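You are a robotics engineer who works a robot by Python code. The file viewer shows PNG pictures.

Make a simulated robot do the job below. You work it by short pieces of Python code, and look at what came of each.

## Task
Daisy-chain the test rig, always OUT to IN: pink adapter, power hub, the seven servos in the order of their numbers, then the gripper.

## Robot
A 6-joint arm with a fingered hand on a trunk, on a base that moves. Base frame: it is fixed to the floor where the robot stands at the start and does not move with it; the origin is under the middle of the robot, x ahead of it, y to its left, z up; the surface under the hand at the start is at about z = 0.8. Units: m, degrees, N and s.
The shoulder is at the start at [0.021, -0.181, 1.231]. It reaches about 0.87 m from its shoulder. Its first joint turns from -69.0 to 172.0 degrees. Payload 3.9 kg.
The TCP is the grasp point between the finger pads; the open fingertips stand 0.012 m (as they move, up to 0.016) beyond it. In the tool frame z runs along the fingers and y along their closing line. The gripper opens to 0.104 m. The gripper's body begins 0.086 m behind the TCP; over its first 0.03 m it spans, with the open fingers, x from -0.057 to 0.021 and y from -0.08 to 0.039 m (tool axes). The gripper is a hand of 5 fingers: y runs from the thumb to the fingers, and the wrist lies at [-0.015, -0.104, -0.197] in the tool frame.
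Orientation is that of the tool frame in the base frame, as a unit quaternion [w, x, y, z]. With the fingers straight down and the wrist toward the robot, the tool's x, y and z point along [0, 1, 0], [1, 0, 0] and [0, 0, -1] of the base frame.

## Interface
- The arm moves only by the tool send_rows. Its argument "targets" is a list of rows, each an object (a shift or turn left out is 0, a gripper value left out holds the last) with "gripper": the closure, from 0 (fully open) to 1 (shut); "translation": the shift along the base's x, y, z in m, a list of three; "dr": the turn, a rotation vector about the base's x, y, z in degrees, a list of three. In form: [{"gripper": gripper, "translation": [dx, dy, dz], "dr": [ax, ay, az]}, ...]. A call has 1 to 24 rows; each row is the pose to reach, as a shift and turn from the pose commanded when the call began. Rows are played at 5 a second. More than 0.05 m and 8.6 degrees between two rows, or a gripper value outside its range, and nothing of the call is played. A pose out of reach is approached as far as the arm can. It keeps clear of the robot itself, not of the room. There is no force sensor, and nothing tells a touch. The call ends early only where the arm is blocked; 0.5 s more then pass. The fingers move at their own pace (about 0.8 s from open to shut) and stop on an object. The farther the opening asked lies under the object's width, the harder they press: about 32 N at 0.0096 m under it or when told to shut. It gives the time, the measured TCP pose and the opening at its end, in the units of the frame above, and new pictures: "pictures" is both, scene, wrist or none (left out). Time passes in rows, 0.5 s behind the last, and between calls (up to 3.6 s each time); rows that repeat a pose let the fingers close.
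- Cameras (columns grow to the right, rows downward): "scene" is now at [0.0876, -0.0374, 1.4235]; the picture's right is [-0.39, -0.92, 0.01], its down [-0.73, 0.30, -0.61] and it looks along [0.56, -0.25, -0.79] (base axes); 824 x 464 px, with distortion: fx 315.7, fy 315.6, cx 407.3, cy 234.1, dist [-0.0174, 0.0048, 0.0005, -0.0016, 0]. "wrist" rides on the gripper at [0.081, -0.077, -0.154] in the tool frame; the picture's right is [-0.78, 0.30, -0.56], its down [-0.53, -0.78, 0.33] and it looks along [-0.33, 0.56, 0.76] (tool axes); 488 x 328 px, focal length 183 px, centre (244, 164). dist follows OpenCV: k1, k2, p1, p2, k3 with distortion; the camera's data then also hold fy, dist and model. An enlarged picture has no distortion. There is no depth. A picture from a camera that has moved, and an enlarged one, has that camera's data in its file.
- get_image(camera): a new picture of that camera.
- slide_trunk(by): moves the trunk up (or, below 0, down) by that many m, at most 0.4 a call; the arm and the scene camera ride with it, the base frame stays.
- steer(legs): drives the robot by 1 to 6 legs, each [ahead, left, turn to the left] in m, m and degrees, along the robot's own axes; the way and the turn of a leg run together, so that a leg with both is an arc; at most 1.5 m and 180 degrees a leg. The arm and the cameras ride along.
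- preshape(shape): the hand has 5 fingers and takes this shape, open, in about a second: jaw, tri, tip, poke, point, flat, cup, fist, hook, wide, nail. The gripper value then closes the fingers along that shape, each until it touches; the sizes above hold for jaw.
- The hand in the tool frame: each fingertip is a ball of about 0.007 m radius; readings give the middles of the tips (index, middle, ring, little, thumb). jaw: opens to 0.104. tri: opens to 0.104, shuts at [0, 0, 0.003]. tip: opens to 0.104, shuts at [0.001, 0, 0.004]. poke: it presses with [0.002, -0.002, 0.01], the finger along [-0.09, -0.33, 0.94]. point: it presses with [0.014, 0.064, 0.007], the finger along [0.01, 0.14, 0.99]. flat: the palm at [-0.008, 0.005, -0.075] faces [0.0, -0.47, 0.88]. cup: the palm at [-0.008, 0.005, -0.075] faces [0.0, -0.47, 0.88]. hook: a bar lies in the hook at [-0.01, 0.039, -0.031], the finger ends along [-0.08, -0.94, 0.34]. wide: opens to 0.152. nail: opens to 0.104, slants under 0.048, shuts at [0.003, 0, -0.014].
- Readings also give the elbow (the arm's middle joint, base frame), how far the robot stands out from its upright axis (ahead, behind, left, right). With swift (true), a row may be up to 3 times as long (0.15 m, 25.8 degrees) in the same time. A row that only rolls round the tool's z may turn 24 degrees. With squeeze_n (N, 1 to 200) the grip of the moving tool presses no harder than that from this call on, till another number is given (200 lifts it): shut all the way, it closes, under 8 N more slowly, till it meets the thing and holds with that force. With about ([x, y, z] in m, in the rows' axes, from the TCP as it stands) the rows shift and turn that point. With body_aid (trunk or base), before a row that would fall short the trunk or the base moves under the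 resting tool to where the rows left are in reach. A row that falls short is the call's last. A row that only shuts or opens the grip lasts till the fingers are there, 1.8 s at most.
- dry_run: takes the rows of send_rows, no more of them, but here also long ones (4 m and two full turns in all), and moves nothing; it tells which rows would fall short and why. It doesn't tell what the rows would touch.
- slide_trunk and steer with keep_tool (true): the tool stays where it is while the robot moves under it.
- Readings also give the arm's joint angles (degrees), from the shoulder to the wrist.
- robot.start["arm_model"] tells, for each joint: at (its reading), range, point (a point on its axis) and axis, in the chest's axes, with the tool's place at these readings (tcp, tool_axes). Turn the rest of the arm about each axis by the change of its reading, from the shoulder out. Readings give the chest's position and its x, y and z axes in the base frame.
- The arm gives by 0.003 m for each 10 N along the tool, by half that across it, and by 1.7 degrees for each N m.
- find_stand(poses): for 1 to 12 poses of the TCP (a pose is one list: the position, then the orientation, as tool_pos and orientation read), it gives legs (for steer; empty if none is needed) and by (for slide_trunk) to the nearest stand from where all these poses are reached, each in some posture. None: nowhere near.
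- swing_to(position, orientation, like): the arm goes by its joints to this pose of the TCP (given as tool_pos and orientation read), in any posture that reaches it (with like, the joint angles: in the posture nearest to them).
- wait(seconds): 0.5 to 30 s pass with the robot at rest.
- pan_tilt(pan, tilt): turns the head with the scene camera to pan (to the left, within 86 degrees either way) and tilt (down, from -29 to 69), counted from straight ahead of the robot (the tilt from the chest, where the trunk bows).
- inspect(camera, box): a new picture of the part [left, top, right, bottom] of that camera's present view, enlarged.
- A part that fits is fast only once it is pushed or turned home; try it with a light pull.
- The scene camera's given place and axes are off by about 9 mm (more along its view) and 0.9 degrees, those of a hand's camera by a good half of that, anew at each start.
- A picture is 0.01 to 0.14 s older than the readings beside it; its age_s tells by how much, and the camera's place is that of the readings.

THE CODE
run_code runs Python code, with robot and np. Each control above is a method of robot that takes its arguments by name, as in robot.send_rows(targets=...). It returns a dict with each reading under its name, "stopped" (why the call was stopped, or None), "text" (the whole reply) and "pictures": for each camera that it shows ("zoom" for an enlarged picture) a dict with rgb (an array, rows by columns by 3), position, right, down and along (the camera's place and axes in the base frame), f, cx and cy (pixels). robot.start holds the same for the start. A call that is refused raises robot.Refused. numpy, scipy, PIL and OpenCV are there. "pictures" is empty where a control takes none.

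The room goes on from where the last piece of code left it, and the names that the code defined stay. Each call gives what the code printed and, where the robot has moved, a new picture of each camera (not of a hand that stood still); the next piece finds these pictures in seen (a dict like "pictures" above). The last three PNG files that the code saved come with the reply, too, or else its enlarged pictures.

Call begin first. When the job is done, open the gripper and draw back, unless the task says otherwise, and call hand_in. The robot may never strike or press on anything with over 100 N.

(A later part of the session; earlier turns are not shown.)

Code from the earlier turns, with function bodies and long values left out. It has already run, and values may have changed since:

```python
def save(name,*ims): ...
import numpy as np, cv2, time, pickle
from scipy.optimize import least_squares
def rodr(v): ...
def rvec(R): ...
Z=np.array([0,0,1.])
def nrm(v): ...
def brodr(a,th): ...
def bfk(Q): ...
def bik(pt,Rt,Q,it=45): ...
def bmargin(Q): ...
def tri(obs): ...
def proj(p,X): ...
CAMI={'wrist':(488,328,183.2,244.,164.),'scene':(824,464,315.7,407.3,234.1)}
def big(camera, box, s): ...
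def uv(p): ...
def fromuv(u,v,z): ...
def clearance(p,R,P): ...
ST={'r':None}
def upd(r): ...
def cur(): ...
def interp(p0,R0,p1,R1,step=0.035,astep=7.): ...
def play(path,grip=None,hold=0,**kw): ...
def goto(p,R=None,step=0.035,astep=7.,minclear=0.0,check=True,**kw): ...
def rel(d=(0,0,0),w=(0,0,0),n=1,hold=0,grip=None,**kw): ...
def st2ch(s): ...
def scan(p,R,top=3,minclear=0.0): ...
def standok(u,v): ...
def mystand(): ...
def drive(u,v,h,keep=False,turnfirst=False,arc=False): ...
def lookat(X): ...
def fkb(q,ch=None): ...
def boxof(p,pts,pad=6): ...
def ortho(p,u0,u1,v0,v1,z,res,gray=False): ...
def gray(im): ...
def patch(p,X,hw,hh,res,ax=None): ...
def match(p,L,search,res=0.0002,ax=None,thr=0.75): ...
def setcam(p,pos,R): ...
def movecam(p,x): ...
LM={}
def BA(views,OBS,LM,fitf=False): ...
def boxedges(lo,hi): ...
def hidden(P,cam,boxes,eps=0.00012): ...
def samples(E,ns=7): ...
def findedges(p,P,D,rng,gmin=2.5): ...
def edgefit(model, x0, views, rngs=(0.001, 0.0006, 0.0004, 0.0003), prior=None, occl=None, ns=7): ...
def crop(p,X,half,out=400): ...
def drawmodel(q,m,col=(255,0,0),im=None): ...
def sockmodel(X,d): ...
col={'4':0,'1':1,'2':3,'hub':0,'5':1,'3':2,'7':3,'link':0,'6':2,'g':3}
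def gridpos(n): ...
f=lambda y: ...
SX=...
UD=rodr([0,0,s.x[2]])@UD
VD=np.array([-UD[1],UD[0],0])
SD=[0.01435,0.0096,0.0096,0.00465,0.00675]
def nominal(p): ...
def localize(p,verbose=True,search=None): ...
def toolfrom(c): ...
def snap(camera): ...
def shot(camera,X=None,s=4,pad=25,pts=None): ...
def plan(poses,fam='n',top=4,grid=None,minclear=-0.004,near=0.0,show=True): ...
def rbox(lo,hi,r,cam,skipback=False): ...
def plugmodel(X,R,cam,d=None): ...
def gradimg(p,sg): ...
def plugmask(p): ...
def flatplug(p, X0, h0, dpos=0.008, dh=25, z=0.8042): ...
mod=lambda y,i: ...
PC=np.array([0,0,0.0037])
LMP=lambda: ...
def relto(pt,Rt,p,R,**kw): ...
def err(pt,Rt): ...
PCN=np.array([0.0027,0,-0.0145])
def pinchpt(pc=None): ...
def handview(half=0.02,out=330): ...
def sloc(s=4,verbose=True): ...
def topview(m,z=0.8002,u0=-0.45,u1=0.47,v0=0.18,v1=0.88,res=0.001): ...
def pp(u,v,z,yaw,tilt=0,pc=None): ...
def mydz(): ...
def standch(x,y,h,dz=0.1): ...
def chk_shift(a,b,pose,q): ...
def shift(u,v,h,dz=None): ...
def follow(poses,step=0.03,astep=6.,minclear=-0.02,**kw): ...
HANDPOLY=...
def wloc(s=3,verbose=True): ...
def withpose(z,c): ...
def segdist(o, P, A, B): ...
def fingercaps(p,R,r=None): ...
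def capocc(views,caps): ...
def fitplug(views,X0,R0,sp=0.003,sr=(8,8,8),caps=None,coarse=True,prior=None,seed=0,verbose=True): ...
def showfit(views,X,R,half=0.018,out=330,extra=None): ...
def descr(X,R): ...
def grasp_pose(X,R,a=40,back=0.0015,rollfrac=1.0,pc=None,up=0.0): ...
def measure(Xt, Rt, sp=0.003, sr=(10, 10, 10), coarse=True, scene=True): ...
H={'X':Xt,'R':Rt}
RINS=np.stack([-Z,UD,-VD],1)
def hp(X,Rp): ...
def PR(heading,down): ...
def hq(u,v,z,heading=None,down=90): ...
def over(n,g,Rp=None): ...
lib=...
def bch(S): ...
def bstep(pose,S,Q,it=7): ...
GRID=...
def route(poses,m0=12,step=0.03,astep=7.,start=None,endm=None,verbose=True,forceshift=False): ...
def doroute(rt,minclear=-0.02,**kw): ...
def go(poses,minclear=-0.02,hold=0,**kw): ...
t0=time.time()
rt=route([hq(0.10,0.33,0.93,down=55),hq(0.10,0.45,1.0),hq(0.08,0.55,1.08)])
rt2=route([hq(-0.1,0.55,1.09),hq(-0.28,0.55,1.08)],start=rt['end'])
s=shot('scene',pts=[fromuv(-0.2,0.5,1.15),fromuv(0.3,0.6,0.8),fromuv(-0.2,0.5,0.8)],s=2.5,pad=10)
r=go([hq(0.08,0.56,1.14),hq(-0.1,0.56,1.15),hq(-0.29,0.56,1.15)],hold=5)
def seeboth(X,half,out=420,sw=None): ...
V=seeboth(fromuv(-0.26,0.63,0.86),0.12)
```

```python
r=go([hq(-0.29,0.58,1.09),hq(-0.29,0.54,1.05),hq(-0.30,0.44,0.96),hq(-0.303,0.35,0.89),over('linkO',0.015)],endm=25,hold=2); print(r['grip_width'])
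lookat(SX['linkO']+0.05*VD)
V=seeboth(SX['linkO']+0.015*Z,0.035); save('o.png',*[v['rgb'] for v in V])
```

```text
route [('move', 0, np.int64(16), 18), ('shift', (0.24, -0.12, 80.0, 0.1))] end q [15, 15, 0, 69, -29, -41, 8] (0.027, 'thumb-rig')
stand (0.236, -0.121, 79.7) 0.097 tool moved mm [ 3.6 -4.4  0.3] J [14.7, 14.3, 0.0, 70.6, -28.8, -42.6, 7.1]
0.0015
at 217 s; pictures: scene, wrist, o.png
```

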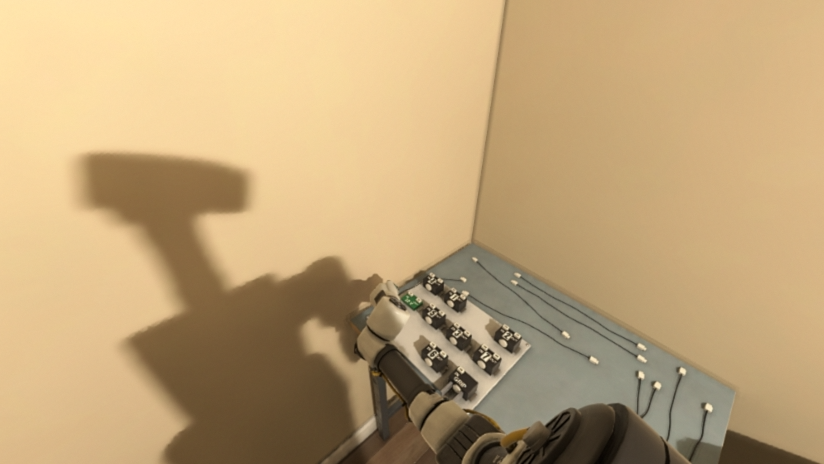

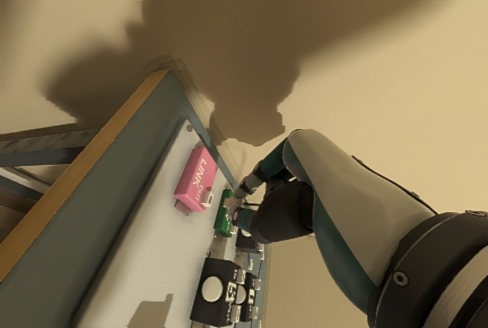

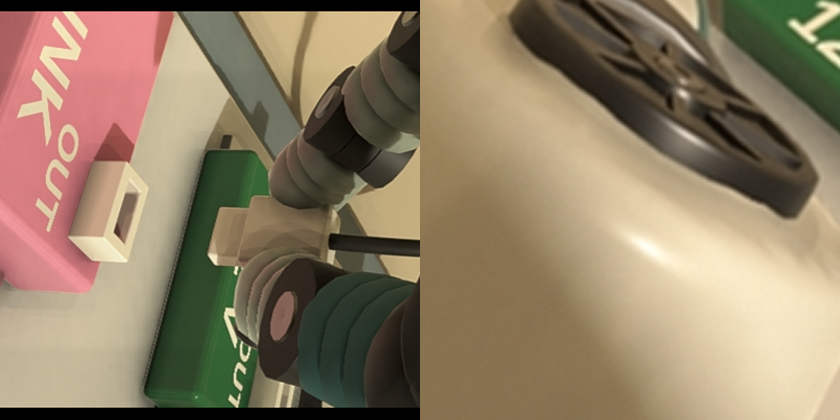

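```python
lib='''
RB=np.stack([UD,VD,Z],1)
def refine_sock(c,z,names,caps=None,plug=None):
    # c: localized camera; z: zoom with the target socket; refine pose with the socket's edges, labels as a prior
    v=withpose(z,c); X0=SX[names]
    def mod(y,i):
        E,Bx,_,_=sockmodel(X0,SD); return E,Bx,X0+y[:3],RB
    occ0=capocc([v],caps) if caps else None
    def occ(i,P):
        h=occ0(i,P) if occ0 else np.zeros(len(P),bool)
        if plug is not None:
            _,Bx,Xp,Rp=plugmodel(plug[0],plug[1],v['position']); h|=hidden((P-Xp)@Rp,Rp.T@(v['position']-Xp),Bx,eps=-0.0005)
        return h
    d=nrm(X0-v['position'])
    y,info=edgefit(mod,np.zeros(3),[v],rngs=(0.0006,0.0004,0.0003),prior=lambda y:np.r_[y/0.0004,(y@d)/0.00005],occl=occ)
    info.pop('sd'); return y,info
def gauge(n,scene=False,sdepth=0.0002,coarse=False,contact=None,show=True,update=True):
    cw=wloc(verbose=False); p,R=toolfrom(cw); X0=p+R@H['X']; R0=R@H['R']; caps=fingercaps(p,R)
    z=shot('wrist',(X0+SX[n])/2,s=6,pad=5); vs=[withpose(z,cw)]
    if scene: vs.append(withpose(shot('scene',X0,s=6,pad=5),sloc(verbose=False)))
    ys,si=refine_sock(cw,z,n,caps,(X0,R0)); d=R0.T@nrm(X0-cw['position'])
    def prior(y):
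        r=[y[:3]/0.001,y[3:]/np.radians(2.0),[(y[:3]@d)/(0.002 if scene else sdepth*0.15)]]
        if contact is not None:
            Rp=R0@rodr(y[3:]); low=min((X0+R0@y[:3]+Rp@[0.013,a,b])[2] for a in(-0.0042,0.0042) for b in(-0.0017,0.0017))
            r[2]=[(low-SX[n][2]-ys[2]-contact)/0.00001]
        return np.concatenate(r)
    class Sock: pass
    X,Rp,info=fitplug(vs,X0,R0,sp=0.001,sr=(3,3,3),caps=caps,coarse=coarse,prior=prior,verbose=False)
    tip=X+Rp@[0.013,0,0]; e=uv(tip-SX[n]-ys); Rt=RINS if Rp[:,2]@VD<0 else RINS@np.diag([1.,-1,-1]); w=uv(np.degrees(rvec(Rp@Rt.T)))
    dX=R.T@(X-p)-H['X']; dR=np.degrees(rvec(R0.T@Rp))
    print(n,'nose mm',np.round(e*1000,2),'rot',np.round(w,1),'| loc',[v['loc'] and (v['loc']['n'],v['loc']['med']) for v in vs],'sock',np.round(uv(ys)*1000,2),si['inl'],'| plug',info['inl'],'/',info['vis'],info['med'],'slip',np.round(H['R'].T@dX*1000,2),np.round(dR,1),'w',ST['r']['grip_width'])
    if update: H['X'],H['R']=R.T@(X-p),R.T@Rp
    G=dict(e=e,w=w,tip=tip,X=X,Rp=Rp,Rt=Rt,p=p,R=R,vs=vs,S=SX[n]+ys)
    G['im']=np.concatenate([drawmodel(q,sockmodel(SX[n]+ys,SD),(0,120,255),drawmodel(q,plugmodel(X,Rp,q['position']))) for q in [crop(v,(tip+SX[n])/2+0.003*Z,0.016,400) for v in vs]],1)
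    G['raw']=crop(vs[0],(tip+SX[n])/2+0.003*Z,0.016,400)['rgb']
    return G
def correct(G,gap,gain=1.0,rot=True,off=(0,0),**kw):
    tip=G['tip']; t=G['S']+gap*Z+off[0]*UD+off[1]*VD; d=t-tip; d[:2]*=gain
    dR=G['Rt']@G['Rp'].T if rot else np.eye(3)
    pt=tip+d+dR@(G['p']-tip)
    return relto(pt,dR@G['R'],G['p'],G['R'],step=0.004,hold=kw.pop('hold',1),**kw)
'''
open('lib13.py','w').write(lib); exec(lib)
H0=dict(H)
G=gauge('linkO',coarse=True); a=G['im']
correct(G,0.004); G=gauge('linkO'); 
save('o.png',a,G['im'],G['raw'])
```

```text
linkO nose mm [ 2.23  3.32 15.91] rot [-2.8 -1.3 -2.1] | loc [(5, 0.05)] sock [ 0.21  0.12 -0.02] 62 | plug 51 / 58 0.24 slip [ 0.01  0.33 -0.15] [ 1.5 -3.   0.9] w 0.0015
linkO nose mm [-0.28 -0.04  4.69] rot [0.5 0.1 1. ] | loc [(4, 0.04)] sock [0.1  0.08 0.04] 52 | plug 45 / 55 0.17 slip [-0.06  0.01 -0.03] [-1.1  0.5 -0.2] w 0.0015
at 219 s; pictures: scene, wrist, o.png
```

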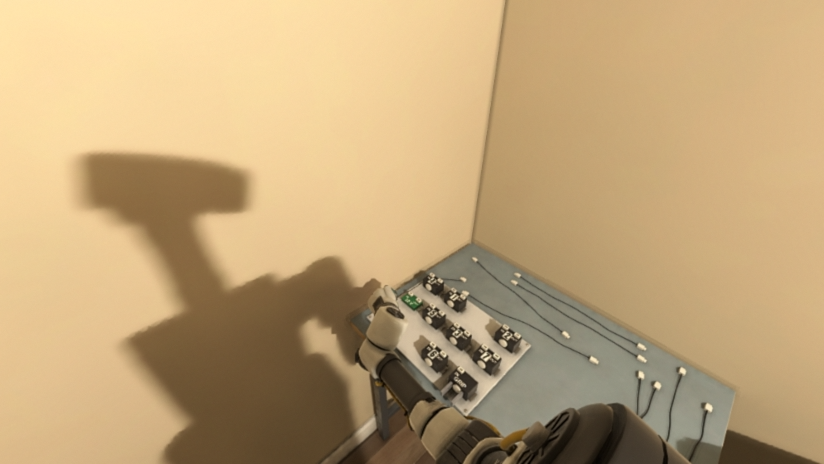

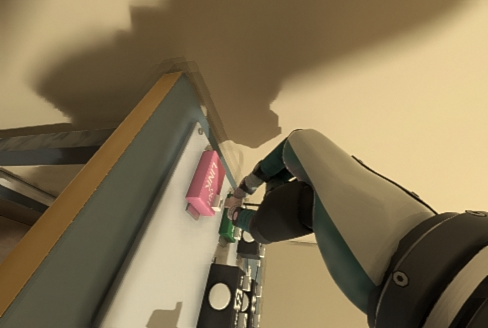

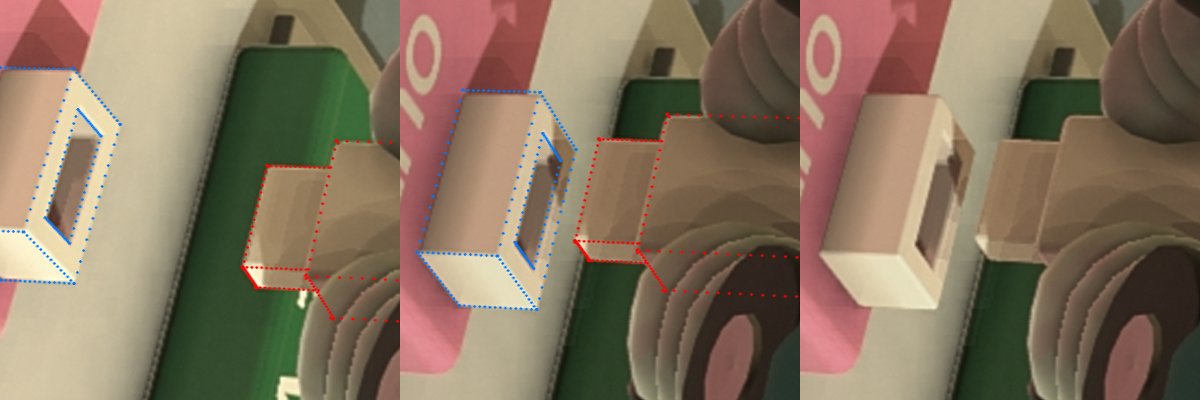

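```python
correct(G,0.001,rot=False); G=gauge('linkO',update=False); a=G['raw']
if np.abs(G['e'][:2]).max()>0.0003: correct(G,0.0007,rot=False); G=gauge('linkO',update=False)
correct(G,-0.0025,rot=False); G=gauge('linkO',update=False)
save('o.png',a,G['im'],G['raw'])
```

```text
linkO nose mm [ 0.44 -0.99  1.33] rot [-0.6  0.1  0.2] | loc [(3, 0.04)] sock [0.07 0.08 0.08] 34 | plug 43 / 58 0.14 slip [-0.08 -0.19  0.06] [ 0.8 -1.2  0.2] w 0.0015
linkO nose mm [-0.23  0.11  0.51] rot [-0.6  0.2  2.6] | loc [(3, 0.02)] sock [0.08 0.09 0.08] 32 | plug 49 / 63 0.24 slip [ 0.19 -0.02  0.08] [-1.5 -1.1 -0.1] w 0.0015
linkO nose mm [-0.06 -1.05 -0.84] rot [-2.6  0.7  2.4] | loc [None] sock [-0.09  0.01  0.11] 22 | plug 41 / 62 0.29 slip [-0.2  -0.04 -0.06] [-1.4 -3.  -0.4] w 0.0015
at 220 s; pictures: scene, wrist, o.png
```

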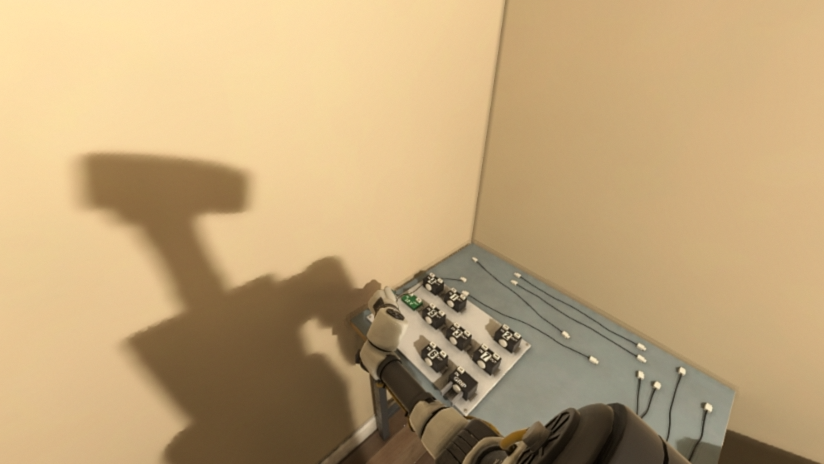

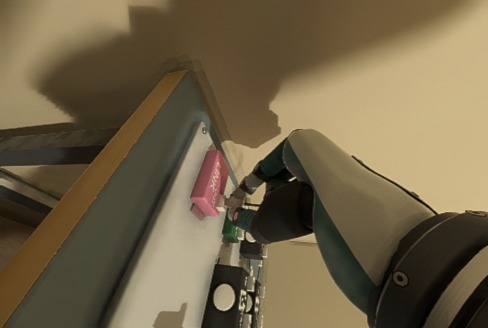

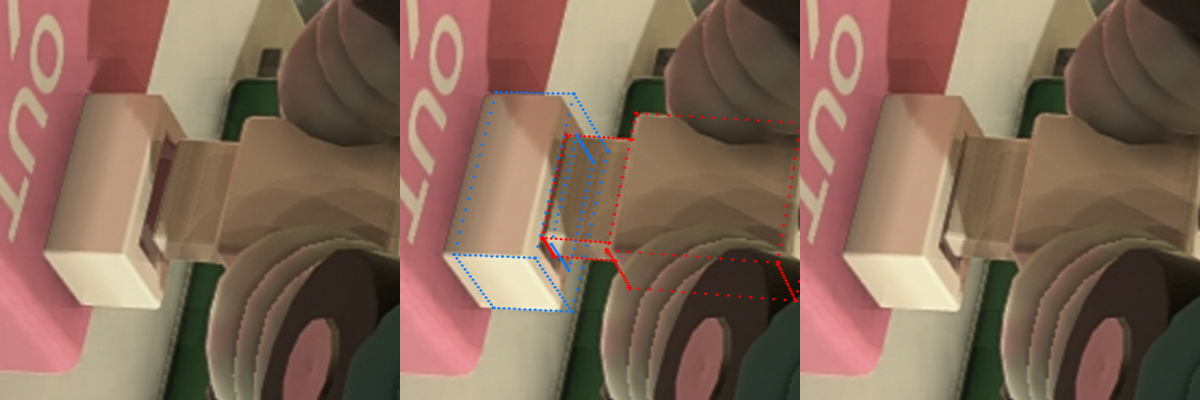

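```python
lib='''
DEVTOP={'hub':0.822,'link':0.824}
def devbox(d):
    c=uv(SX[d+'O'])-[0.018,0,0] if d+'O' in SX else uv(SX[d+'I'])+[0.018,0,0]
    return (np.array([c[0]-0.029,c[1]-0.036,0.804]),np.array([c[0]+0.029,c[1]+0.009,DEVTOP.get(d,0.844)]))
DEVB=[devbox(d) for d in col]
PLUGGED=set()
def inhand(p,P):
    W,Hh,f0,cx0,cy0=CAMI['wrist']; px=(proj(p,P)-[p['cx'],p['cy']])*f0/p['f']+[cx0,cy0]
    return np.array([cv2.pointPolygonTest(HANDPOLY,(float(a),float(b)),True)>-6 for a,b in px])
def localize(p,verbose=True,search=None,edges=True):
    c=nominal(p); c0=c; wr=p['cam']=='wrist'; sg=np.array([0.0012]*3+[0.003]*3) if wr else np.array([0.004]*3+[0.006]*3); x=np.zeros(6); c=dict(c)
    def setp(x):
        k=movecam(c0,x); c.update({a:k[a] for a in('position','right','down','along')})
    for srch,thr in [(search or (0.006 if wr else 0.012),0.78),(0.002,0.82)]:
        ob=[]
        for n,L in LM.items():
            m=match(c,L,srch,thr=thr)
            if m is not None: ob.append((L['X'],m[0],n))
        if len(ob)<1:
            if verbose: print('localize: none')
            c0['loc']=None; return c0
        X=np.array([o[0] for o in ob]); px=np.array([o[1] for o in ob])
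        pr=lambda x,w=1.:np.r_[((proj(movecam(c0,x),X)-px)/0.15).ravel(),x/sg*w]
        x=least_squares(pr,x,loss='soft_l1',x_scale=1e-3).x
        x=least_squares(lambda x:pr(x,0.6),x,loss='cauchy',f_scale=2.,x_scale=1e-3).x; setp(x)
    ne=0
    if edges and wr and len(ob)<9:
        PP=[];DD=[]
        for n,S in SX.items():
            E,Bx,_,_=sockmodel(S,SD)
            if n in PLUGGED: E=E[:12]
            P,D=samples(E,5); k=~hidden(P,RB.T@(c['position']-S),Bx)
            if n in PLUGGED: k&=~hidden(P,RB.T@(c['position']-S),[([-0.0065,-0.0045,0],[0.0065,0.0045,0.016])])
            PP.append(S+P[k]@RB.T); DD.append(D[k]@RB.T)
        PP=np.concatenate(PP); DD=np.concatenate(DD); dep=(PP-c['position'])@c['along']
        k=(dep>0.03)&(dep<0.35); PP,DD=PP[k],DD[k]
        k=~hidden(uv(PP),uv(c['position']),DEVB,eps=0.0003)&~inhand(c,PP); PP,DD=PP[k],DD[k]
        for rg in (3,2):
            if len(PP)<10: break
            q,nn,ok,g=findedges(c,PP,DD,rg,gmin=4); w=np.clip(g/15,0.3,1)[ok]
            f=lambda x:np.r_[((proj(movecam(c0,x),PP[ok])-q[ok])*nn[ok]).sum(1)*w/0.8,pr(x,0.6)]
            x=least_squares(f,x,loss='cauchy',f_scale=1.,x_scale=1e-3).x; setp(x); ne=int(ok.sum())
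    e=np.linalg.norm(proj(c,X)-px,axis=1); c['loc']=dict(n=len(ob),ne=ne,med=round(float(np.median(e)),2),d=np.round(uv(c['position']-c0['position'])*1000,1),rot=round(float(np.degrees(np.linalg.norm(x[3:]))),2))
    if verbose: print('loc',p['cam'],c['loc'])
    return c
def wloc(s=None,verbose=True):
    p=nominal(snap('wrist')); pts=[]; need=[]
    for L in LM.values():
        X=L['X']; dep=(X-p['position'])@p['along']
        if dep<0.03: continue
        a=proj(p,X)
        if not(-3<a[0]<491 and -3<a[1]<331) or cv2.pointPolygonTest(HANDPOLY,(float(a[0]),float(a[1])),False)>=0: continue
        if hidden(uv(X[None]+0.0005*Z),uv(p['position']),DEVB)[0]: continue
        J=np.stack([proj(p,X+UD*1e-3)-a,proj(p,X+VD*1e-3)-a],1); sv=np.linalg.svd(J,compute_uv=False)[-1]
        if sv*6<0.55: continue
        need.append(1.6/sv); pts+=[X+0.013*(sa*UD+sb*VD) for sa in(-1,1) for sb in(-1,1)]+[X+0.02*VD+0.008*Z]
    if not need: p['loc']=None; return p
    if s is None: s=float(np.clip(np.sort(need)[min(len(need)-1,7)],2.5,6))
    return localize(big('wrist',boxof(p,pts,3),s),verbose)
'''
open('lib14.py','w').write(lib); exec(lib)
t0=time.time(); c=wloc(); print(time.time()-t0,c['rgb'].shape)
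G=gauge('linkO',update=False); G2=gauge('linkO',update=False,contact=-0.0001)
save('o.png',crop(G['vs'][0],SX['linkO']+0.002*Z,0.010,600)['rgb'],G2['im'])
```

```text
loc wrist {'n': 7, 'ne': 294, 'med': 0.27, 'd': array([-0.3,  0.6, -0.1]), 'rot': 0.24}
5.053624391555786 (1038, 487, 3)
linkO nose mm [-0.48 -0.18 -0.1 ] rot [-2.5  1.   2.1] | loc [(7, 0.28)] sock [ 0.02  0.02 -0.02] 27 | plug 38 / 61 0.27 slip [-0.22  0.02 -0.09] [-1.1 -3.1 -0.7] w 0.0015
linkO nose mm [-0.03 -1.26  0.11] rot [-6.3  0.2  0.6] | loc [(7, 0.32)] sock [ 0.01  0.02 -0.02] 27 | plug 40 / 63 0.3 slip [-0.37  0.29  0.11] [ 0.4 -7.   0. ] w 0.0015
at 220 s; pictures: o.png
```

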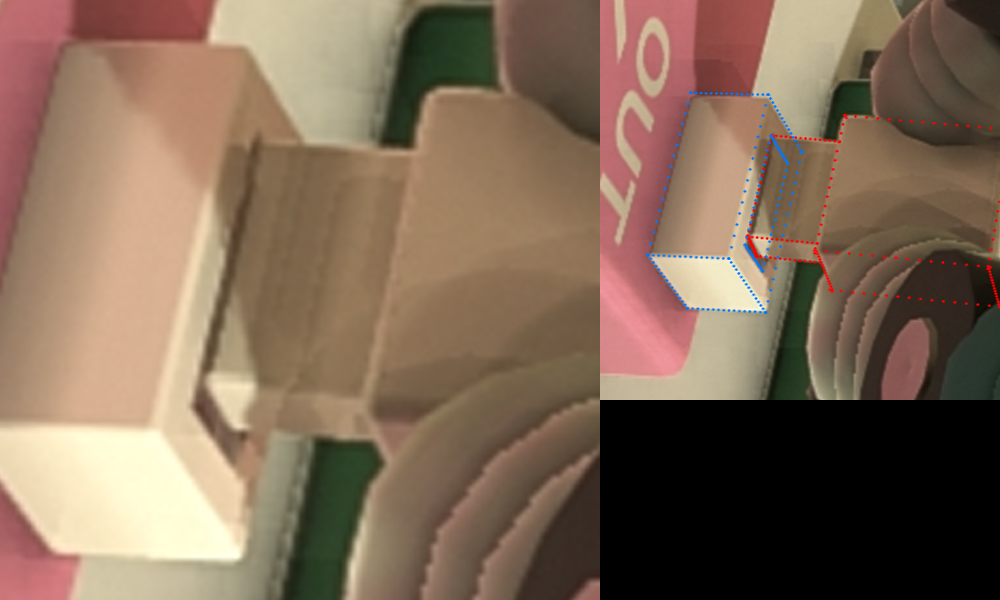

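```python
def peek(n,c=None,half=0.011,out=330):
    z=shot('wrist',SX[n]+0.004*Z,s=6,pad=5); z=nominal(z) if c is None else withpose(z,c)
    return crop(z,SX[n]+0.003*Z,half,out)['rgb']
ims=[]
rel(0.0015*Z,hold=1); ims.append(peek('linkO'))
rel(0.0007*UD-0.0001*VD,hold=1); ims.append(peek('linkO'))
rel(-0.002*Z,hold=1); ims.append(peek('linkO'))
G=gauge('linkO',update=False)
save('o.png',*ims)
```

```text
linkO nose mm [ 0.2  -1.12 -0.25] rot [-6.8  0.7  0.4] | loc [(7, 0.26)] sock [ 0.   -0.   -0.04] 32 | plug 44 / 62 0.42 slip [-0.43  0.04 -0.17] [ 0.7 -7.5 -0.4] w 0.0014
at 222 s; pictures: scene, wrist, o.png
```

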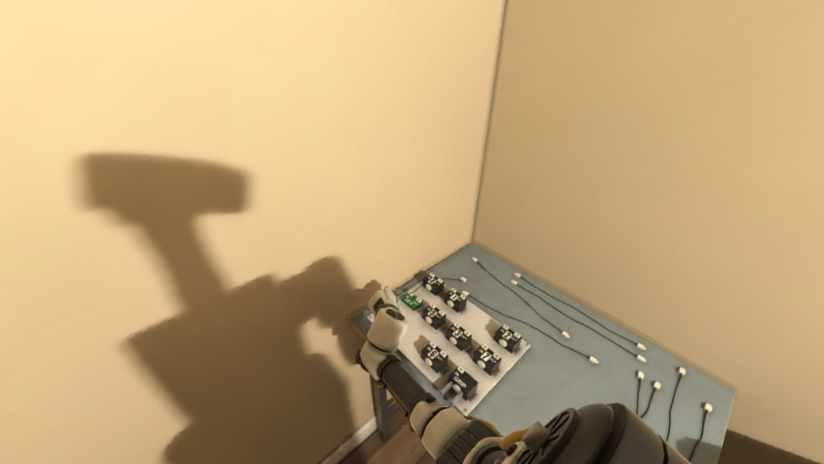

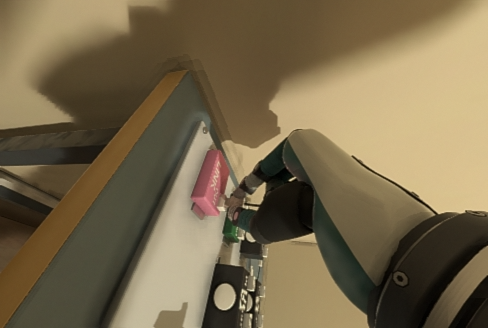

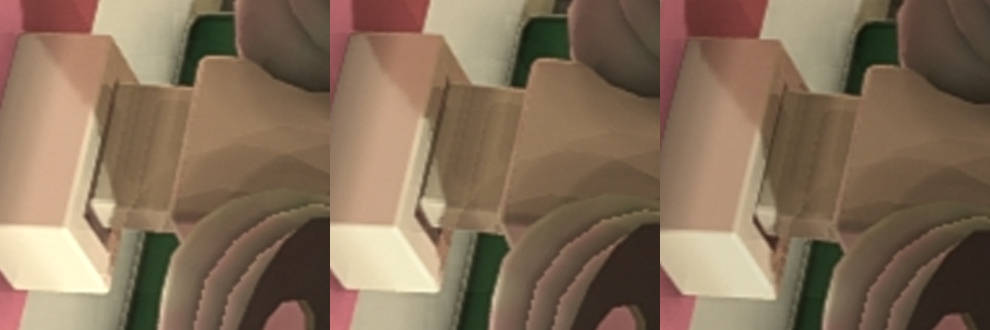

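```python
src=open('lib13.py').read()
src=src.replace("r=[y[:3]/0.001,y[3:]/np.radians(2.0),[(y[:3]@d)/(0.002 if scene else sdepth*0.15)]]",
"pin=np.array([-0.002,0,0]); dp=y[:3]+np.cross(y[3:],pin); k=4. if scene else loose\n        r=[dp/(k*np.array([0.0002,0.00008,0.00004])),y[3:]/np.radians(k*np.array([0.2,0.7,0.3])),[0.]]")
src=src.replace("def gauge(n,scene=False,sdepth=0.0002,","def gauge(n,scene=False,loose=1.,")
src=src.replace("'w',ST['r']['grip_width'])","'tool',np.round(uv(p-SX[n])*1000,2))")
open('lib13.py','w').write(src); exec(src)
ims=[]
rel(0.004*Z,n=2,hold=2); G=gauge('linkO',update=True,loose=2); ims.append(G['raw'])
for k in range(3):
    d=np.array([-G['e'][0],-G['e'][1],0.0006-G['e'][2]]); print('cmd',d*1000)
    rel(RB@d,hold=2); G=gauge('linkO',update=False); ims.append(G['raw'])
save('o.png',*[i[50:350,:330] for i in ims])
```

```text
linkO nose mm [ 0.42  0.47 -0.3 ] rot [-0.1  0.4  3.8] | loc [(7, 0.23)] sock [ 0.    0.   -0.02] 33 | plug 32 / 57 0.17 slip [ 0.31 -0.23  0.04] [-2.8 -0.7 -0.3] tool [ 0.26 -2.54 18.32]
cmd [-0.4244 -0.4705  0.9009]
linkO nose mm [-0.16 -0.13  0.75] rot [-0.2  0.8  3.7] | loc [(7, 0.24)] sock [ 0.04  0.02 -0.02] 29 | plug 38 / 54 0.28 slip [ 0.11 -0.01  0.  ] [ 0.1 -0.1 -0.3] tool [-0.19 -3.09 19.49]
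cmd [ 0.1592  0.1261 -0.1531]
linkO nose mm [-0.28  0.02  0.76] rot [0.7 1.5 3.7] | loc [(7, 0.17)] sock [ 0.03  0.02 -0.02] 31 | plug 45 / 55 0.27 slip [ 0.12  0.09 -0.03] [ 0.1  0.8 -1. ] tool [-0.26 -3.17 19.51]
cmd [ 0.283  -0.0216 -0.1641]
linkO nose mm [-0.14 -0.19  0.84] rot [-0.1  0.6  3.7] | loc [(7, 0.2)] sock [ 0.02  0.02 -0.02] 30 | plug 39 / 55 0.27 slip [0.05 0.   0.  ] [ 0.1 -0.  -0.2] tool [-0.23 -3.17 19.51]
at 225 s; pictures: scene, wrist, o.png
```

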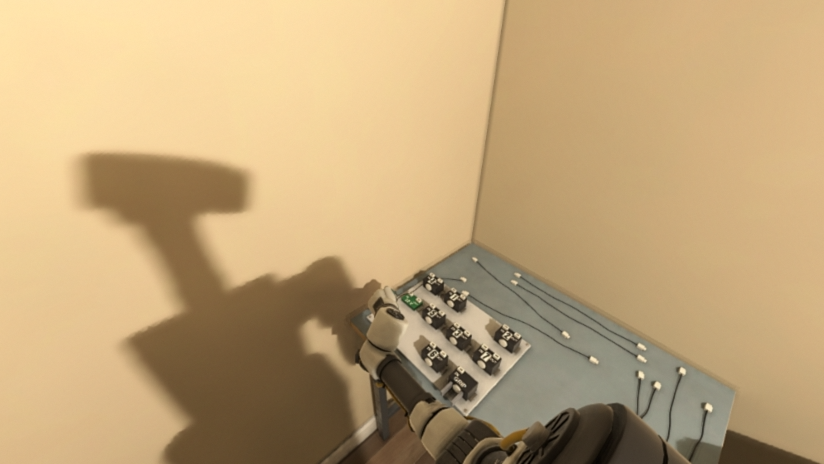

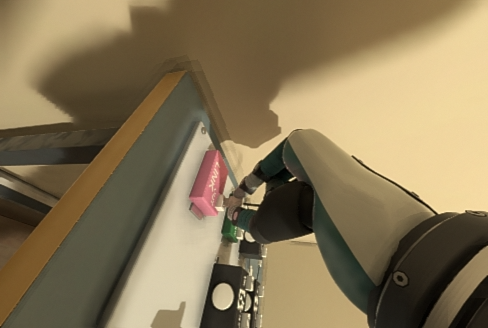

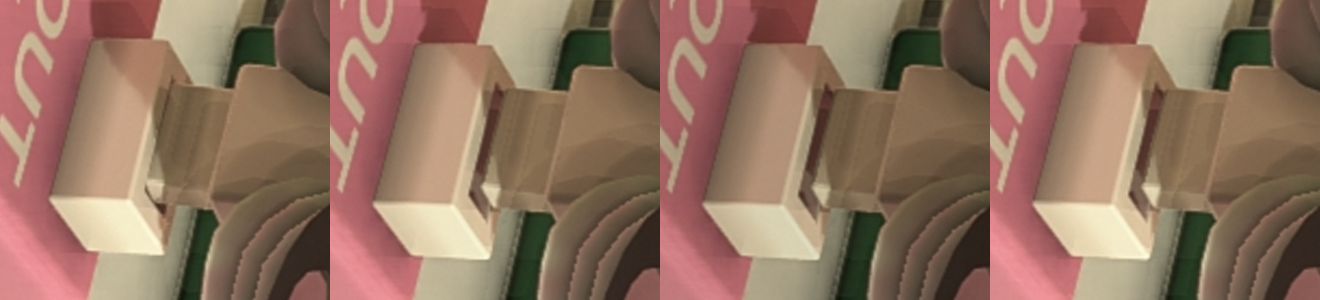

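```python
def wiggle(G,down,rad=0.0007,yaw=2.5,n=20,c=(0,0),cyaw=0.,cyc=2.5,**kw):
    ab=(G['tip']-G['p']).tolist(); rows=[]
    for k in range(1,n+1):
        t=k/n; env=np.sin(np.pi*t)**0.5 if k<n else 0.; a=2*np.pi*cyc*t; s=min(1,t*4)
        d=(c[0]*s+rad*env*np.cos(a))*UD+(c[1]*s+rad*env*np.sin(a))*VD-down*min(1,t*3)*Z
        rows.append({'translation':d.tolist(),'dr':[0,0,float(cyaw*s+yaw*env*np.sin(a*0.6))]})
    r=upd(robot.send_rows(targets=rows,about=ab,**kw))
    if r['stopped']: print('STOPPED',r['stopped'])
    return r
wiggle(G,0.0025,cyaw=-2.); G=gauge('linkO',update=False)
save('o.png',G['raw'],G['im'])
```

```text
linkO nose mm [-0.82 -0.02 -2.82] rot [-0.5  0.5  1.8] | loc [(9, 0.07)] sock [-0.04  0.02  0.07] 29 | plug 19 / 54 0.18 slip [ 0.07 -0.02  0.01] [-0.  -0.1 -0.1] tool [-1.09 -2.87 15.98]
at 231 s; pictures: scene, wrist, o.png
```

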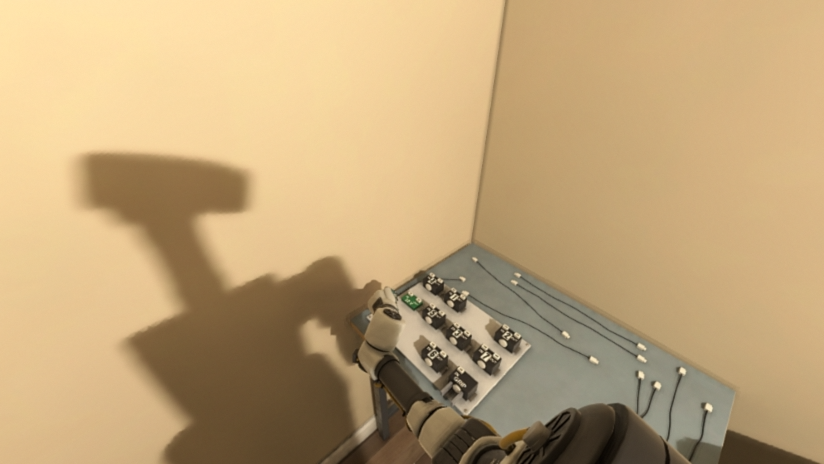

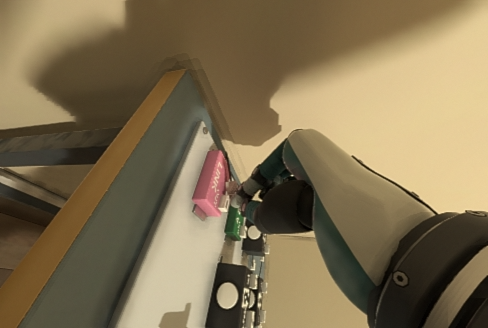

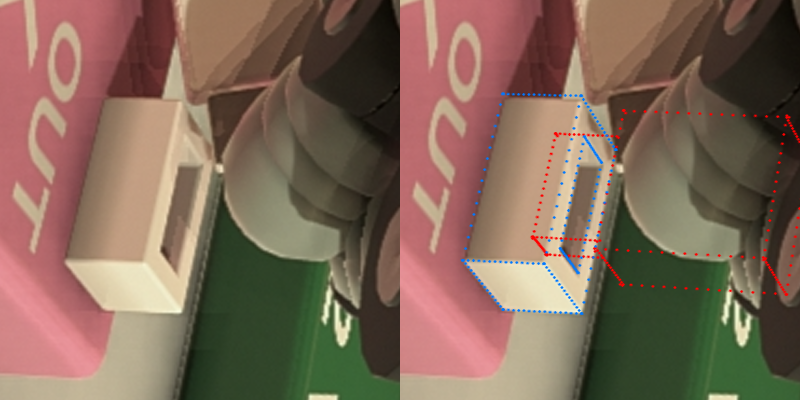

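```python
print(ST['r']['grip_width'],ST['r']['fingertips'])
rel(0.012*Z+0.006*UD,n=3); rel(0.02*Z+0.01*UD-0.02*VD,n=3,grip=0.75,hold=2)
a=shot('wrist',SX['linkO']-0.02*UD,s=3,pad=5)
p,R=cur(); r=go([(p+0.05*Z+0.04*UD,R),pp(-0.12,0.36,0.96,169,0,PC)])
s=shot('scene',pts=[fromuv(-0.4,0.25,0.8),fromuv(-0.2,0.7,0.8),fromuv(-0.4,0.7,0.9),fromuv(-0.2,0.25,0.8)],s=5,pad=4)
save('o.png',a['rgb'],s['rgb'])
```

```text
0.0 [[0.0034, -0.0017, 0.0018], [-0.0082, -0.0042, -0.048], [-0.0247, -0.0071, -0.0562], [-0.0358, -0.0081, -0.0614], [-0.007, -0.002, 0.0012]]
route [('shift', (0.24, -0.16, 70.0, 0.1)), ('move', 0, np.int64(9), 36)] end q [-6, 59, 0, 105, 56, -55, 4] (0.057, 'thumb-rig')
stand (0.24, -0.157, 69.6) 0.097 tool moved mm [-0.5  2.1  0.3] J [21.3, 5.6, 0.0, 64.8, -35.2, -37.0, 0.1]
at 240 s; pictures: scene, wrist, o.png
```

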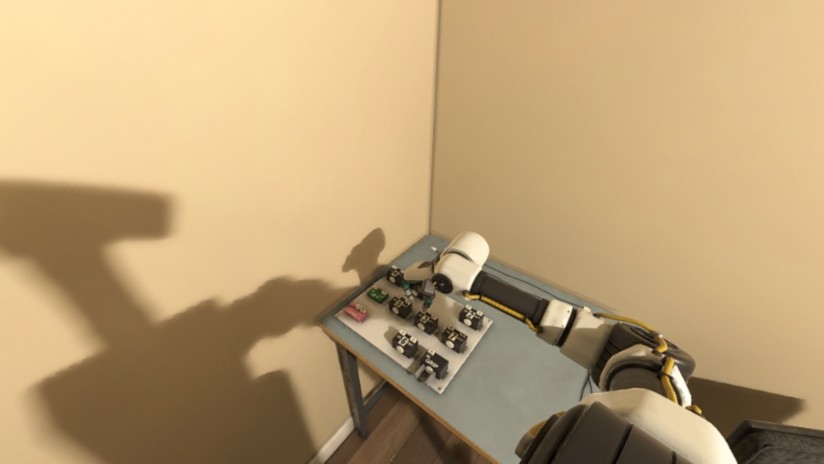

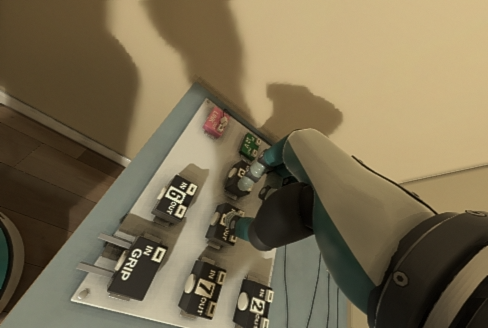

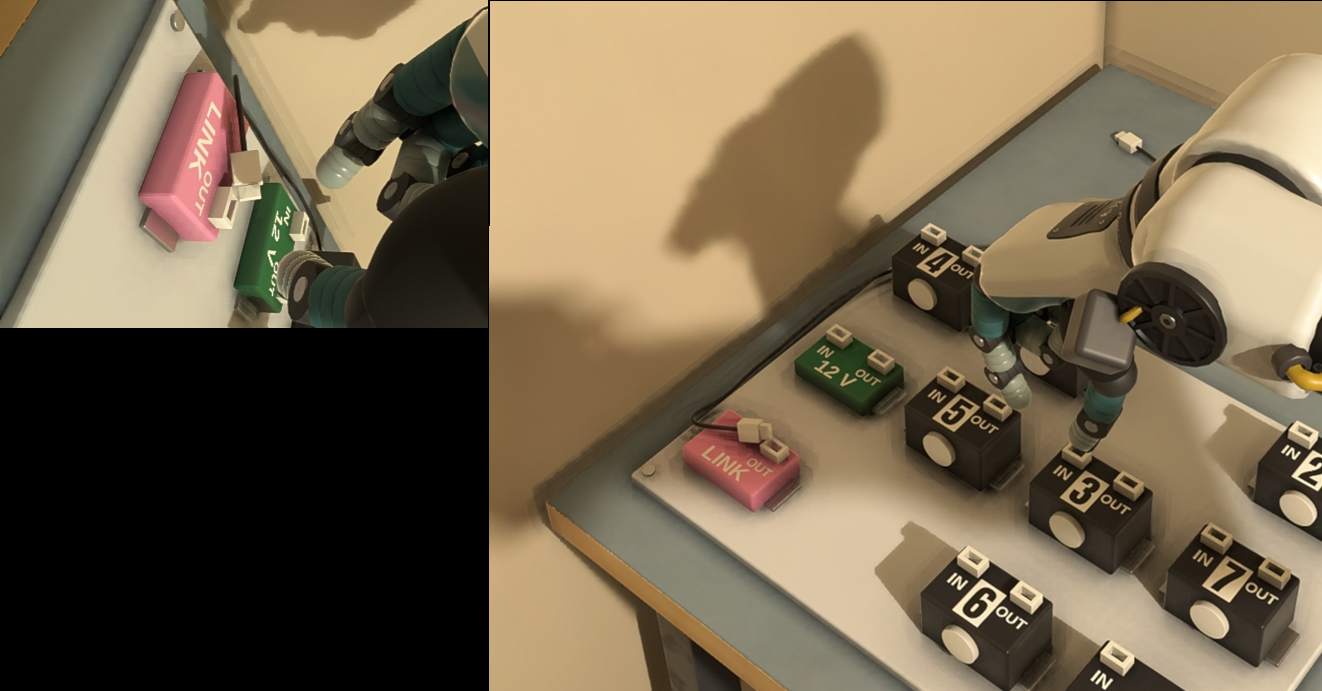

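```python
for name,(u,v,nose) in dict(f169=(0.3,0.22,169),f169b=(0.12,0.22,169),f200=(0.3,0.222,200),f225=(0.3,0.225,225),r259=(0.435,0.45,259),r259b=(0.435,0.65,259),r220=(0.433,0.3,220)).items():
    o=plan([pp(u,v,0.797,nose-180,45,PC)],top=1,minclear=-0.03,show=False); print(name,o)
for n in ('hubI','linkO','4O','2O','5I','gI'):
    o=plan([pp(*uv(SX[n])+[0,0,0.01],169,-25,PC)],top=1,minclear=-0.03,show=False); print(n,o)
    o=plan([pp(*uv(SX[n])+[0,0,0.01],169,-43,PCN)],top=1,minclear=-0.03,show=False); print(n,o)
for u,v,nose in [(-0.3,0.73,-11),(-0.2,0.76,-11),(0.0,0.68,-60)]:
    o=plan([pp(u,v,0.807,nose+180,47,PCN)],top=1,minclear=-0.03,show=False); print(u,v,o)
```

```text
f169 [(23, (0.24, -0.24, 50.0, -0.08), [[-42, 112, 0, 107, 124, -87, 144]], (0.015, 'thumb-table'))]
f169b [(21, (0.28, -0.2, 100.0, 0.1), [[-45, 63, 0, 76, 113, -88, 148]], (0.005, 'cam-rig'))]
f200 [(19, (0.32, -0.28, 90.0, 0.1), [[-46, 59, 0, 82, 77, -96, 129]], (0.015, 'thumb-table'))]
f225 [(22, (0.0, -0.04, 20.0, 0.1), [[-32, 4, 0, 102, -48, -93, 59]], (0.02, 'index-table'))]
r259 [(51, (0.0, -0.04, 10.0, 0.1), [[-13, 29, 0, 77, -33, -50, 36]], (0.015, 'thumb-table'))]
r259b [(53, (0.04, -0.04, 30.0, 0.01), [[-9, 51, 0, 69, -6, -58, 39]], (0.015, 'thumb-table'))]
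r220 [(33, (0.0, -0.04, 0.0, 0.1), [[-9, 15, 0, 82, -41, -81, 45]], (0.015, 'thumb-table'))]
hubI [(60, (0.12, -0.04, 80.0, 0.01), [[4, 58, 0, 84, 87, -53, -6]], (0.015, 'thumb-rig'))]
hubI [(53, (0.0, -0.04, 70.0, 0.01), [[1, 56, 0, 80, 109, -61, -19]], (-0.01, 'palm-rig'))]
linkO [(61, (0.12, -0.12, 80.0, 0.1), [[-1, 49, 0, 77, 85, -50, -16]], (0.017, 'thumb-rig'))]
linkO [(58, (0.24, -0.04, 90.0, 0.01), [[6, 54, 0, 74, 102, -51, -7]], (-0.008, 'palm-rig'))]
4O [(52, (0.04, -0.04, 70.0, 0.01), [[7, 63, 0, 76, 99, -63, -22]], (0.038, 'thumb-rig'))]
4O [(40, (0.12, -0.04, 80.0, -0.08), [[15, 71, 0, 58, 123, -74, -23]], (0.014, 'thumb-rig'))]
2O [(55, (0.2, -0.04, 60.0, 0.01), [[-3, 69, 0, 86, 108, -60, -27]], (0.039, 'thumb-rig'))]
2O [(36, (0.16, -0.04, 60.0, 0.01), [[4, 63, 0, 67, 119, -78, -35]], (0.017, 'thumb-rig'))]
5I [(61, (0.2, -0.08, 80.0, 0.01), [[3, 65, 0, 79, 97, -54, -12]], (0.037, 'thumb-rig'))]
5I [(53, (0.2, -0.04, 80.0, 0.01), [[8, 58, 0, 70, 110, -62, -17]], (0.012, 'palm-rig'))]
gI [(59, (0.24, -0.2, 70.0, 0.1), [[-3, 57, 0, 75, 99, -55, -30]], (0.037, 'thumb-rig'))]
gI [(56, (0.24, -0.08, 70.0, 0.1), [[-10, 49, 0, 85, 106, -55, -23]], (0.012, 'palm-rig'))]
-0.3 0.73 [(58, (0.0, -0.04, 60.0, -0.08), [[19, 46, 0, 77, 23, -39, -35]], (-0.008, 'cam-rig'))]
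-0.2 0.76 [(58, (0.0, -0.04, 50.0, -0.08), [[23, 44, 0, 76, 35, -39, -52]], (0.013, 'thumb-table'))]
0.0 0.68 []
at 240 s; pictures: none, as the robot has not moved
```

```python
upd(robot.preshape(shape='nail')); rel(grip=0.77,hold=2,squeeze_n=5)
r=go([pp(-0.17,0.56,0.93,130,0),pp(-0.19,0.60,0.90,110,-15)],endm=25,hold=1)
def wtop(u0,u1,v0,v1,z=0.806,res=0.0005,s=3):
    c=wloc(verbose=False); p=nominal(snap('wrist'))
    b=boxof(p,[fromuv(u,v,z) for u in np.linspace(u0,u1,5) for v in np.linspace(v0,v1,5)],2)
    m=withpose(big('wrist',b,s),c); return m,topview(m,z,u0,u1,v0,v1,res)
m,im=wtop(-0.42,-0.05,0.48,0.84); save('o.png',im)
```

```text
route [('shift', (0.24, -0.08, 70.0, 0.1)), ('move', 0, np.int64(12), 43)] end q [30, 36, 0, 49, 23, -46, 35] (0.069, 'thumb-rig')
stand (0.24, -0.08, 70.5) 0.097 tool moved mm [ 0.4 -0.4  1. ] J [-6.9, 50.4, 0.0, 117.2, 42.8, -64.2, 13.3]
at 249 s; pictures: scene, wrist, o.png
```

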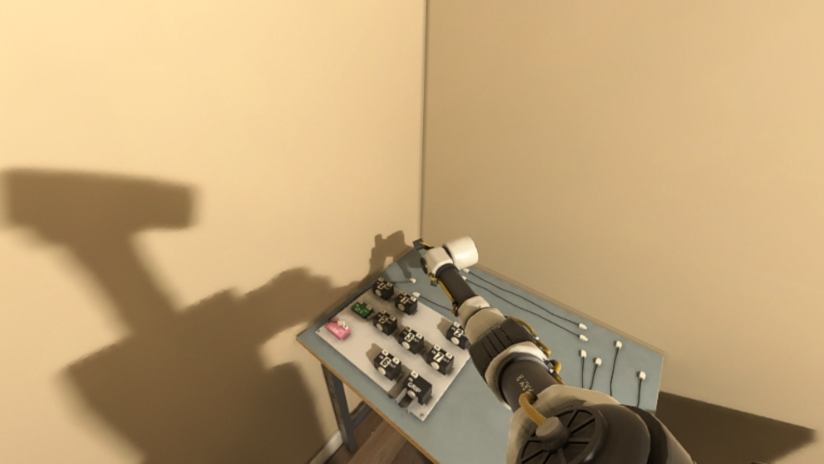

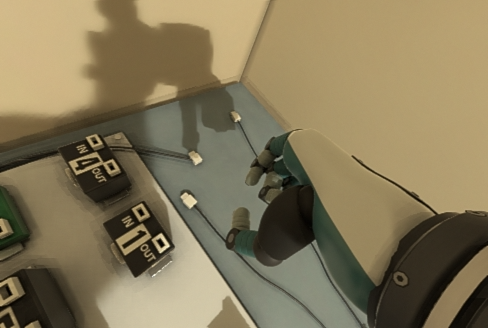

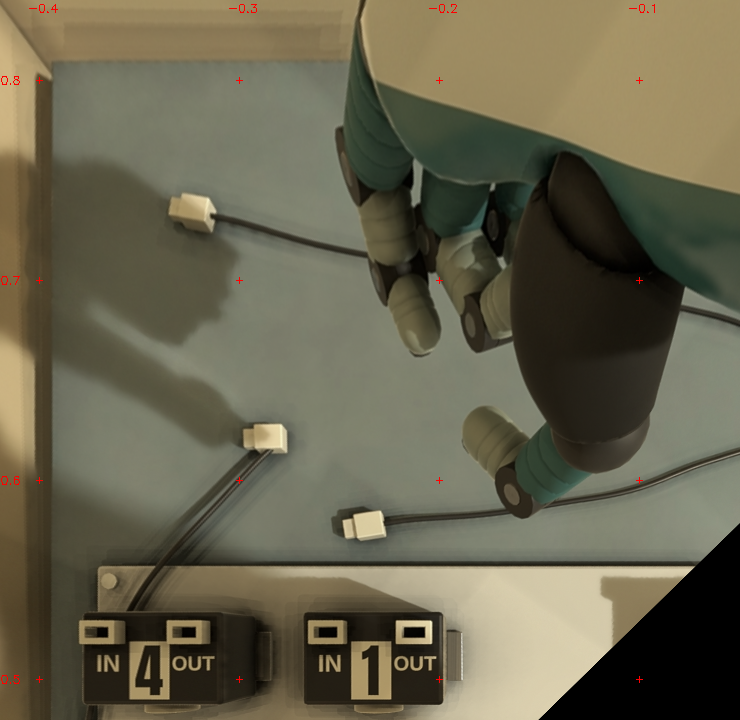

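```python
V=seeboth(fromuv(-0.287,0.618,0.806),0.025); save('o.png',*[v['rgb'] for v in V])
```

```text
at 249 s; pictures: o.png
```

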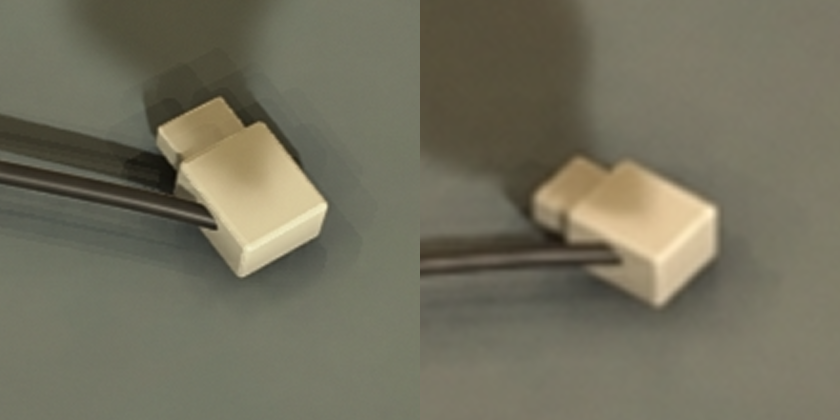

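```python
r=go([pp(-0.2,0.5,0.95,110,-20),pp(-0.29,0.33,0.90,95,-35)],endm=25,hold=1); lookat(SX['linkO']+0.05*VD+0.05*UD)
def both(X,half=0.025,out=400):
    cw=wloc(verbose=False); cs=sloc(verbose=False); print('loc',[c['loc'] and (c['loc']['n'],c['loc']['med']) for c in (cw,cs)])
    vs=[withpose(shot('wrist',X,s=6,pad=5),cw),withpose(shot('scene',X,s=6,pad=5),cs)]
    return vs,[crop(v,X,half,out) for v in vs],cw
vs,cr,cw=both(SX['linkO']-0.017*UD+0.002*Z); save('o.png',*[c['rgb'] for c in cr])
```

```text
route [('move', 0, np.int64(11), 28)] end q [17, 5, 0, 77, -21, -51, 85] (0.056, 'thumb-rig')
loc [(7, 0.24), (23, 0.07)]
at 253 s; pictures: scene, wrist, o.png
```

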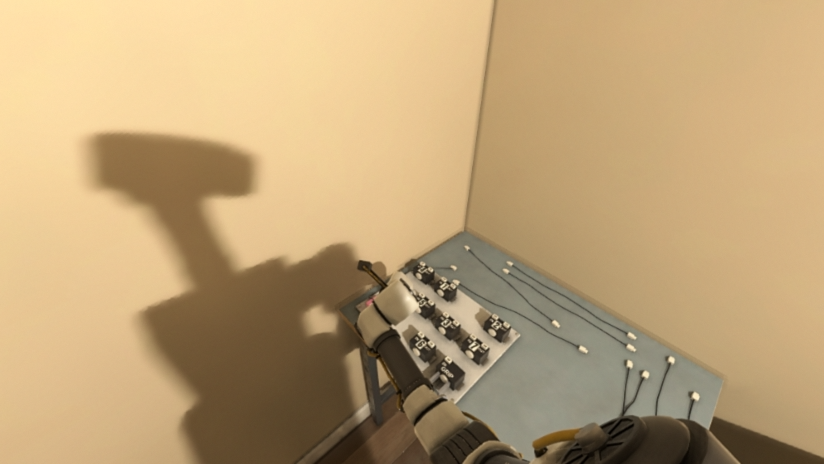

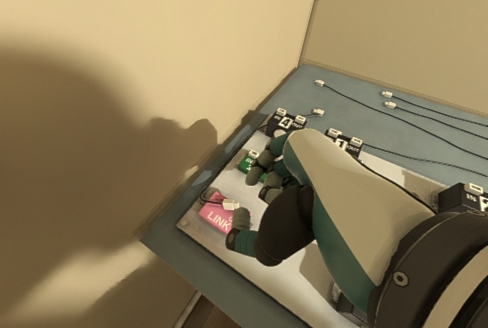

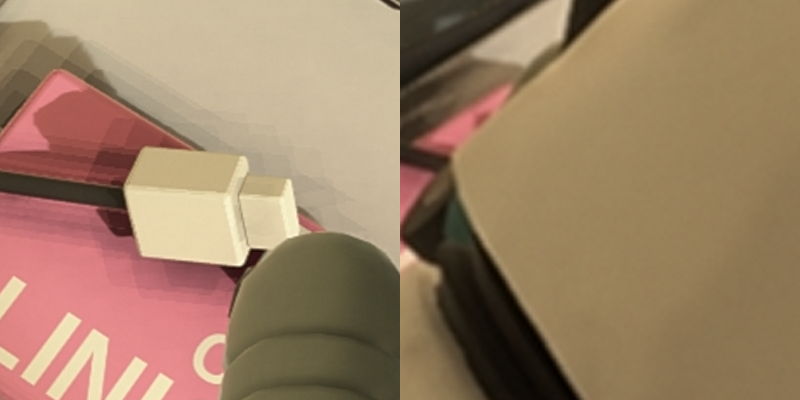

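```python
def fitany(vs,tail,tip,caps=None,rolls=range(0,180,30)):
    n=nrm(tip-tail); X0=tail+n*0.007 if np.linalg.norm(tip-tail)<0.001 else (tail*0.65+tip*0.35)
    y=nrm(np.cross(Z,n)) if abs(n[2])<0.98 else UD; R0=np.stack([n,y,np.cross(n,y)],1); best=None
    for ro in rolls:
        X,R,info=fitplug(vs,X0,R0@rodr([np.radians(ro),0,0]),sp=0.0015,sr=(12,8,8),caps=caps,verbose=False)
        sc=info['inl']/max(info['vis'],1)
        if best is None or sc>best[0]: best=(sc,X,R,info)
    X,R=best[1:3]
    if R[2,2]<0: R=R@np.diag([1.,-1,-1])
    print(descr(X,R),best[3]); return X,R
so=localize(s)
tail,e1=tri([(cr[0],132,200),(so,740-488,428)]); tip,e2=tri([(cr[0],295,212),(so,772-488,435)]); print(uv(tail),uv(tip),e1,e2)
X,R=fitany([vs[0],so],tail,tip,None); save('o.png',showfit([vs[0],so],X,R)); print(uv(R.T))
```

```text
loc scene {'n': 21, 'ne': 0, 'med': 0.06, 'd': array([-0.9, -0.1, -2.1]), 'rot': 0.27}
[-0.3268  0.3309  0.8331] [-0.3098  0.3412  0.8302] [0.0004 0.0004] [0.0002 0.0002]
plug uv [-320.3  333.9  833.3] heading -79.6 pitchdown -14.5 roll 63.1 {'n': 196, 'vis': 208, 'inl': 158, 'med': 0.32}
[[ 0.9033  0.3481  0.2506]
 [-0.3552  0.2795  0.892 ]
 [ 0.2405 -0.8948  0.3761]]
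at 253 s; pictures: o.png
```

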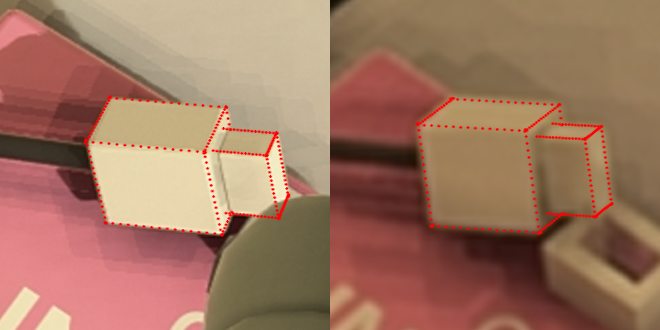

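```python
XP,RP=X,R
pg,Rg=pp(*(uv(XP)+[-0.001,0,0.0015]),98,-22)
follow([(pg+0.025*Z,Rg)],hold=1); p,R,c=err(pg,Rg)
relto(pg,Rg,p,R,step=0.007,hold=1); a=handview()
r=rel(grip=1.0,hold=1,squeeze_n=5); print(r['grip_width'],r['fingertips'][0],r['fingertips'][4]); b=handview()
r=rel(0.04*Z,n=5,hold=1); print(r['grip_width'],r['fingertips'][0],r['fingertips'][4])
save('o.png',a,b,handview())
```

```text
true-target mm [-0.56 -0.69 24.6 ] rot [-0.1   0.07  0.44] read [-0.5  1.5 23.5] 6
0.0037 [0.004, 0.0074, -0.0138] [0.0032, -0.0129, -0.0151]
0.0034 [0.0044, 0.0063, -0.0136] [0.0032, -0.0129, -0.0151]
at 258 s; pictures: scene, wrist, o.png
```

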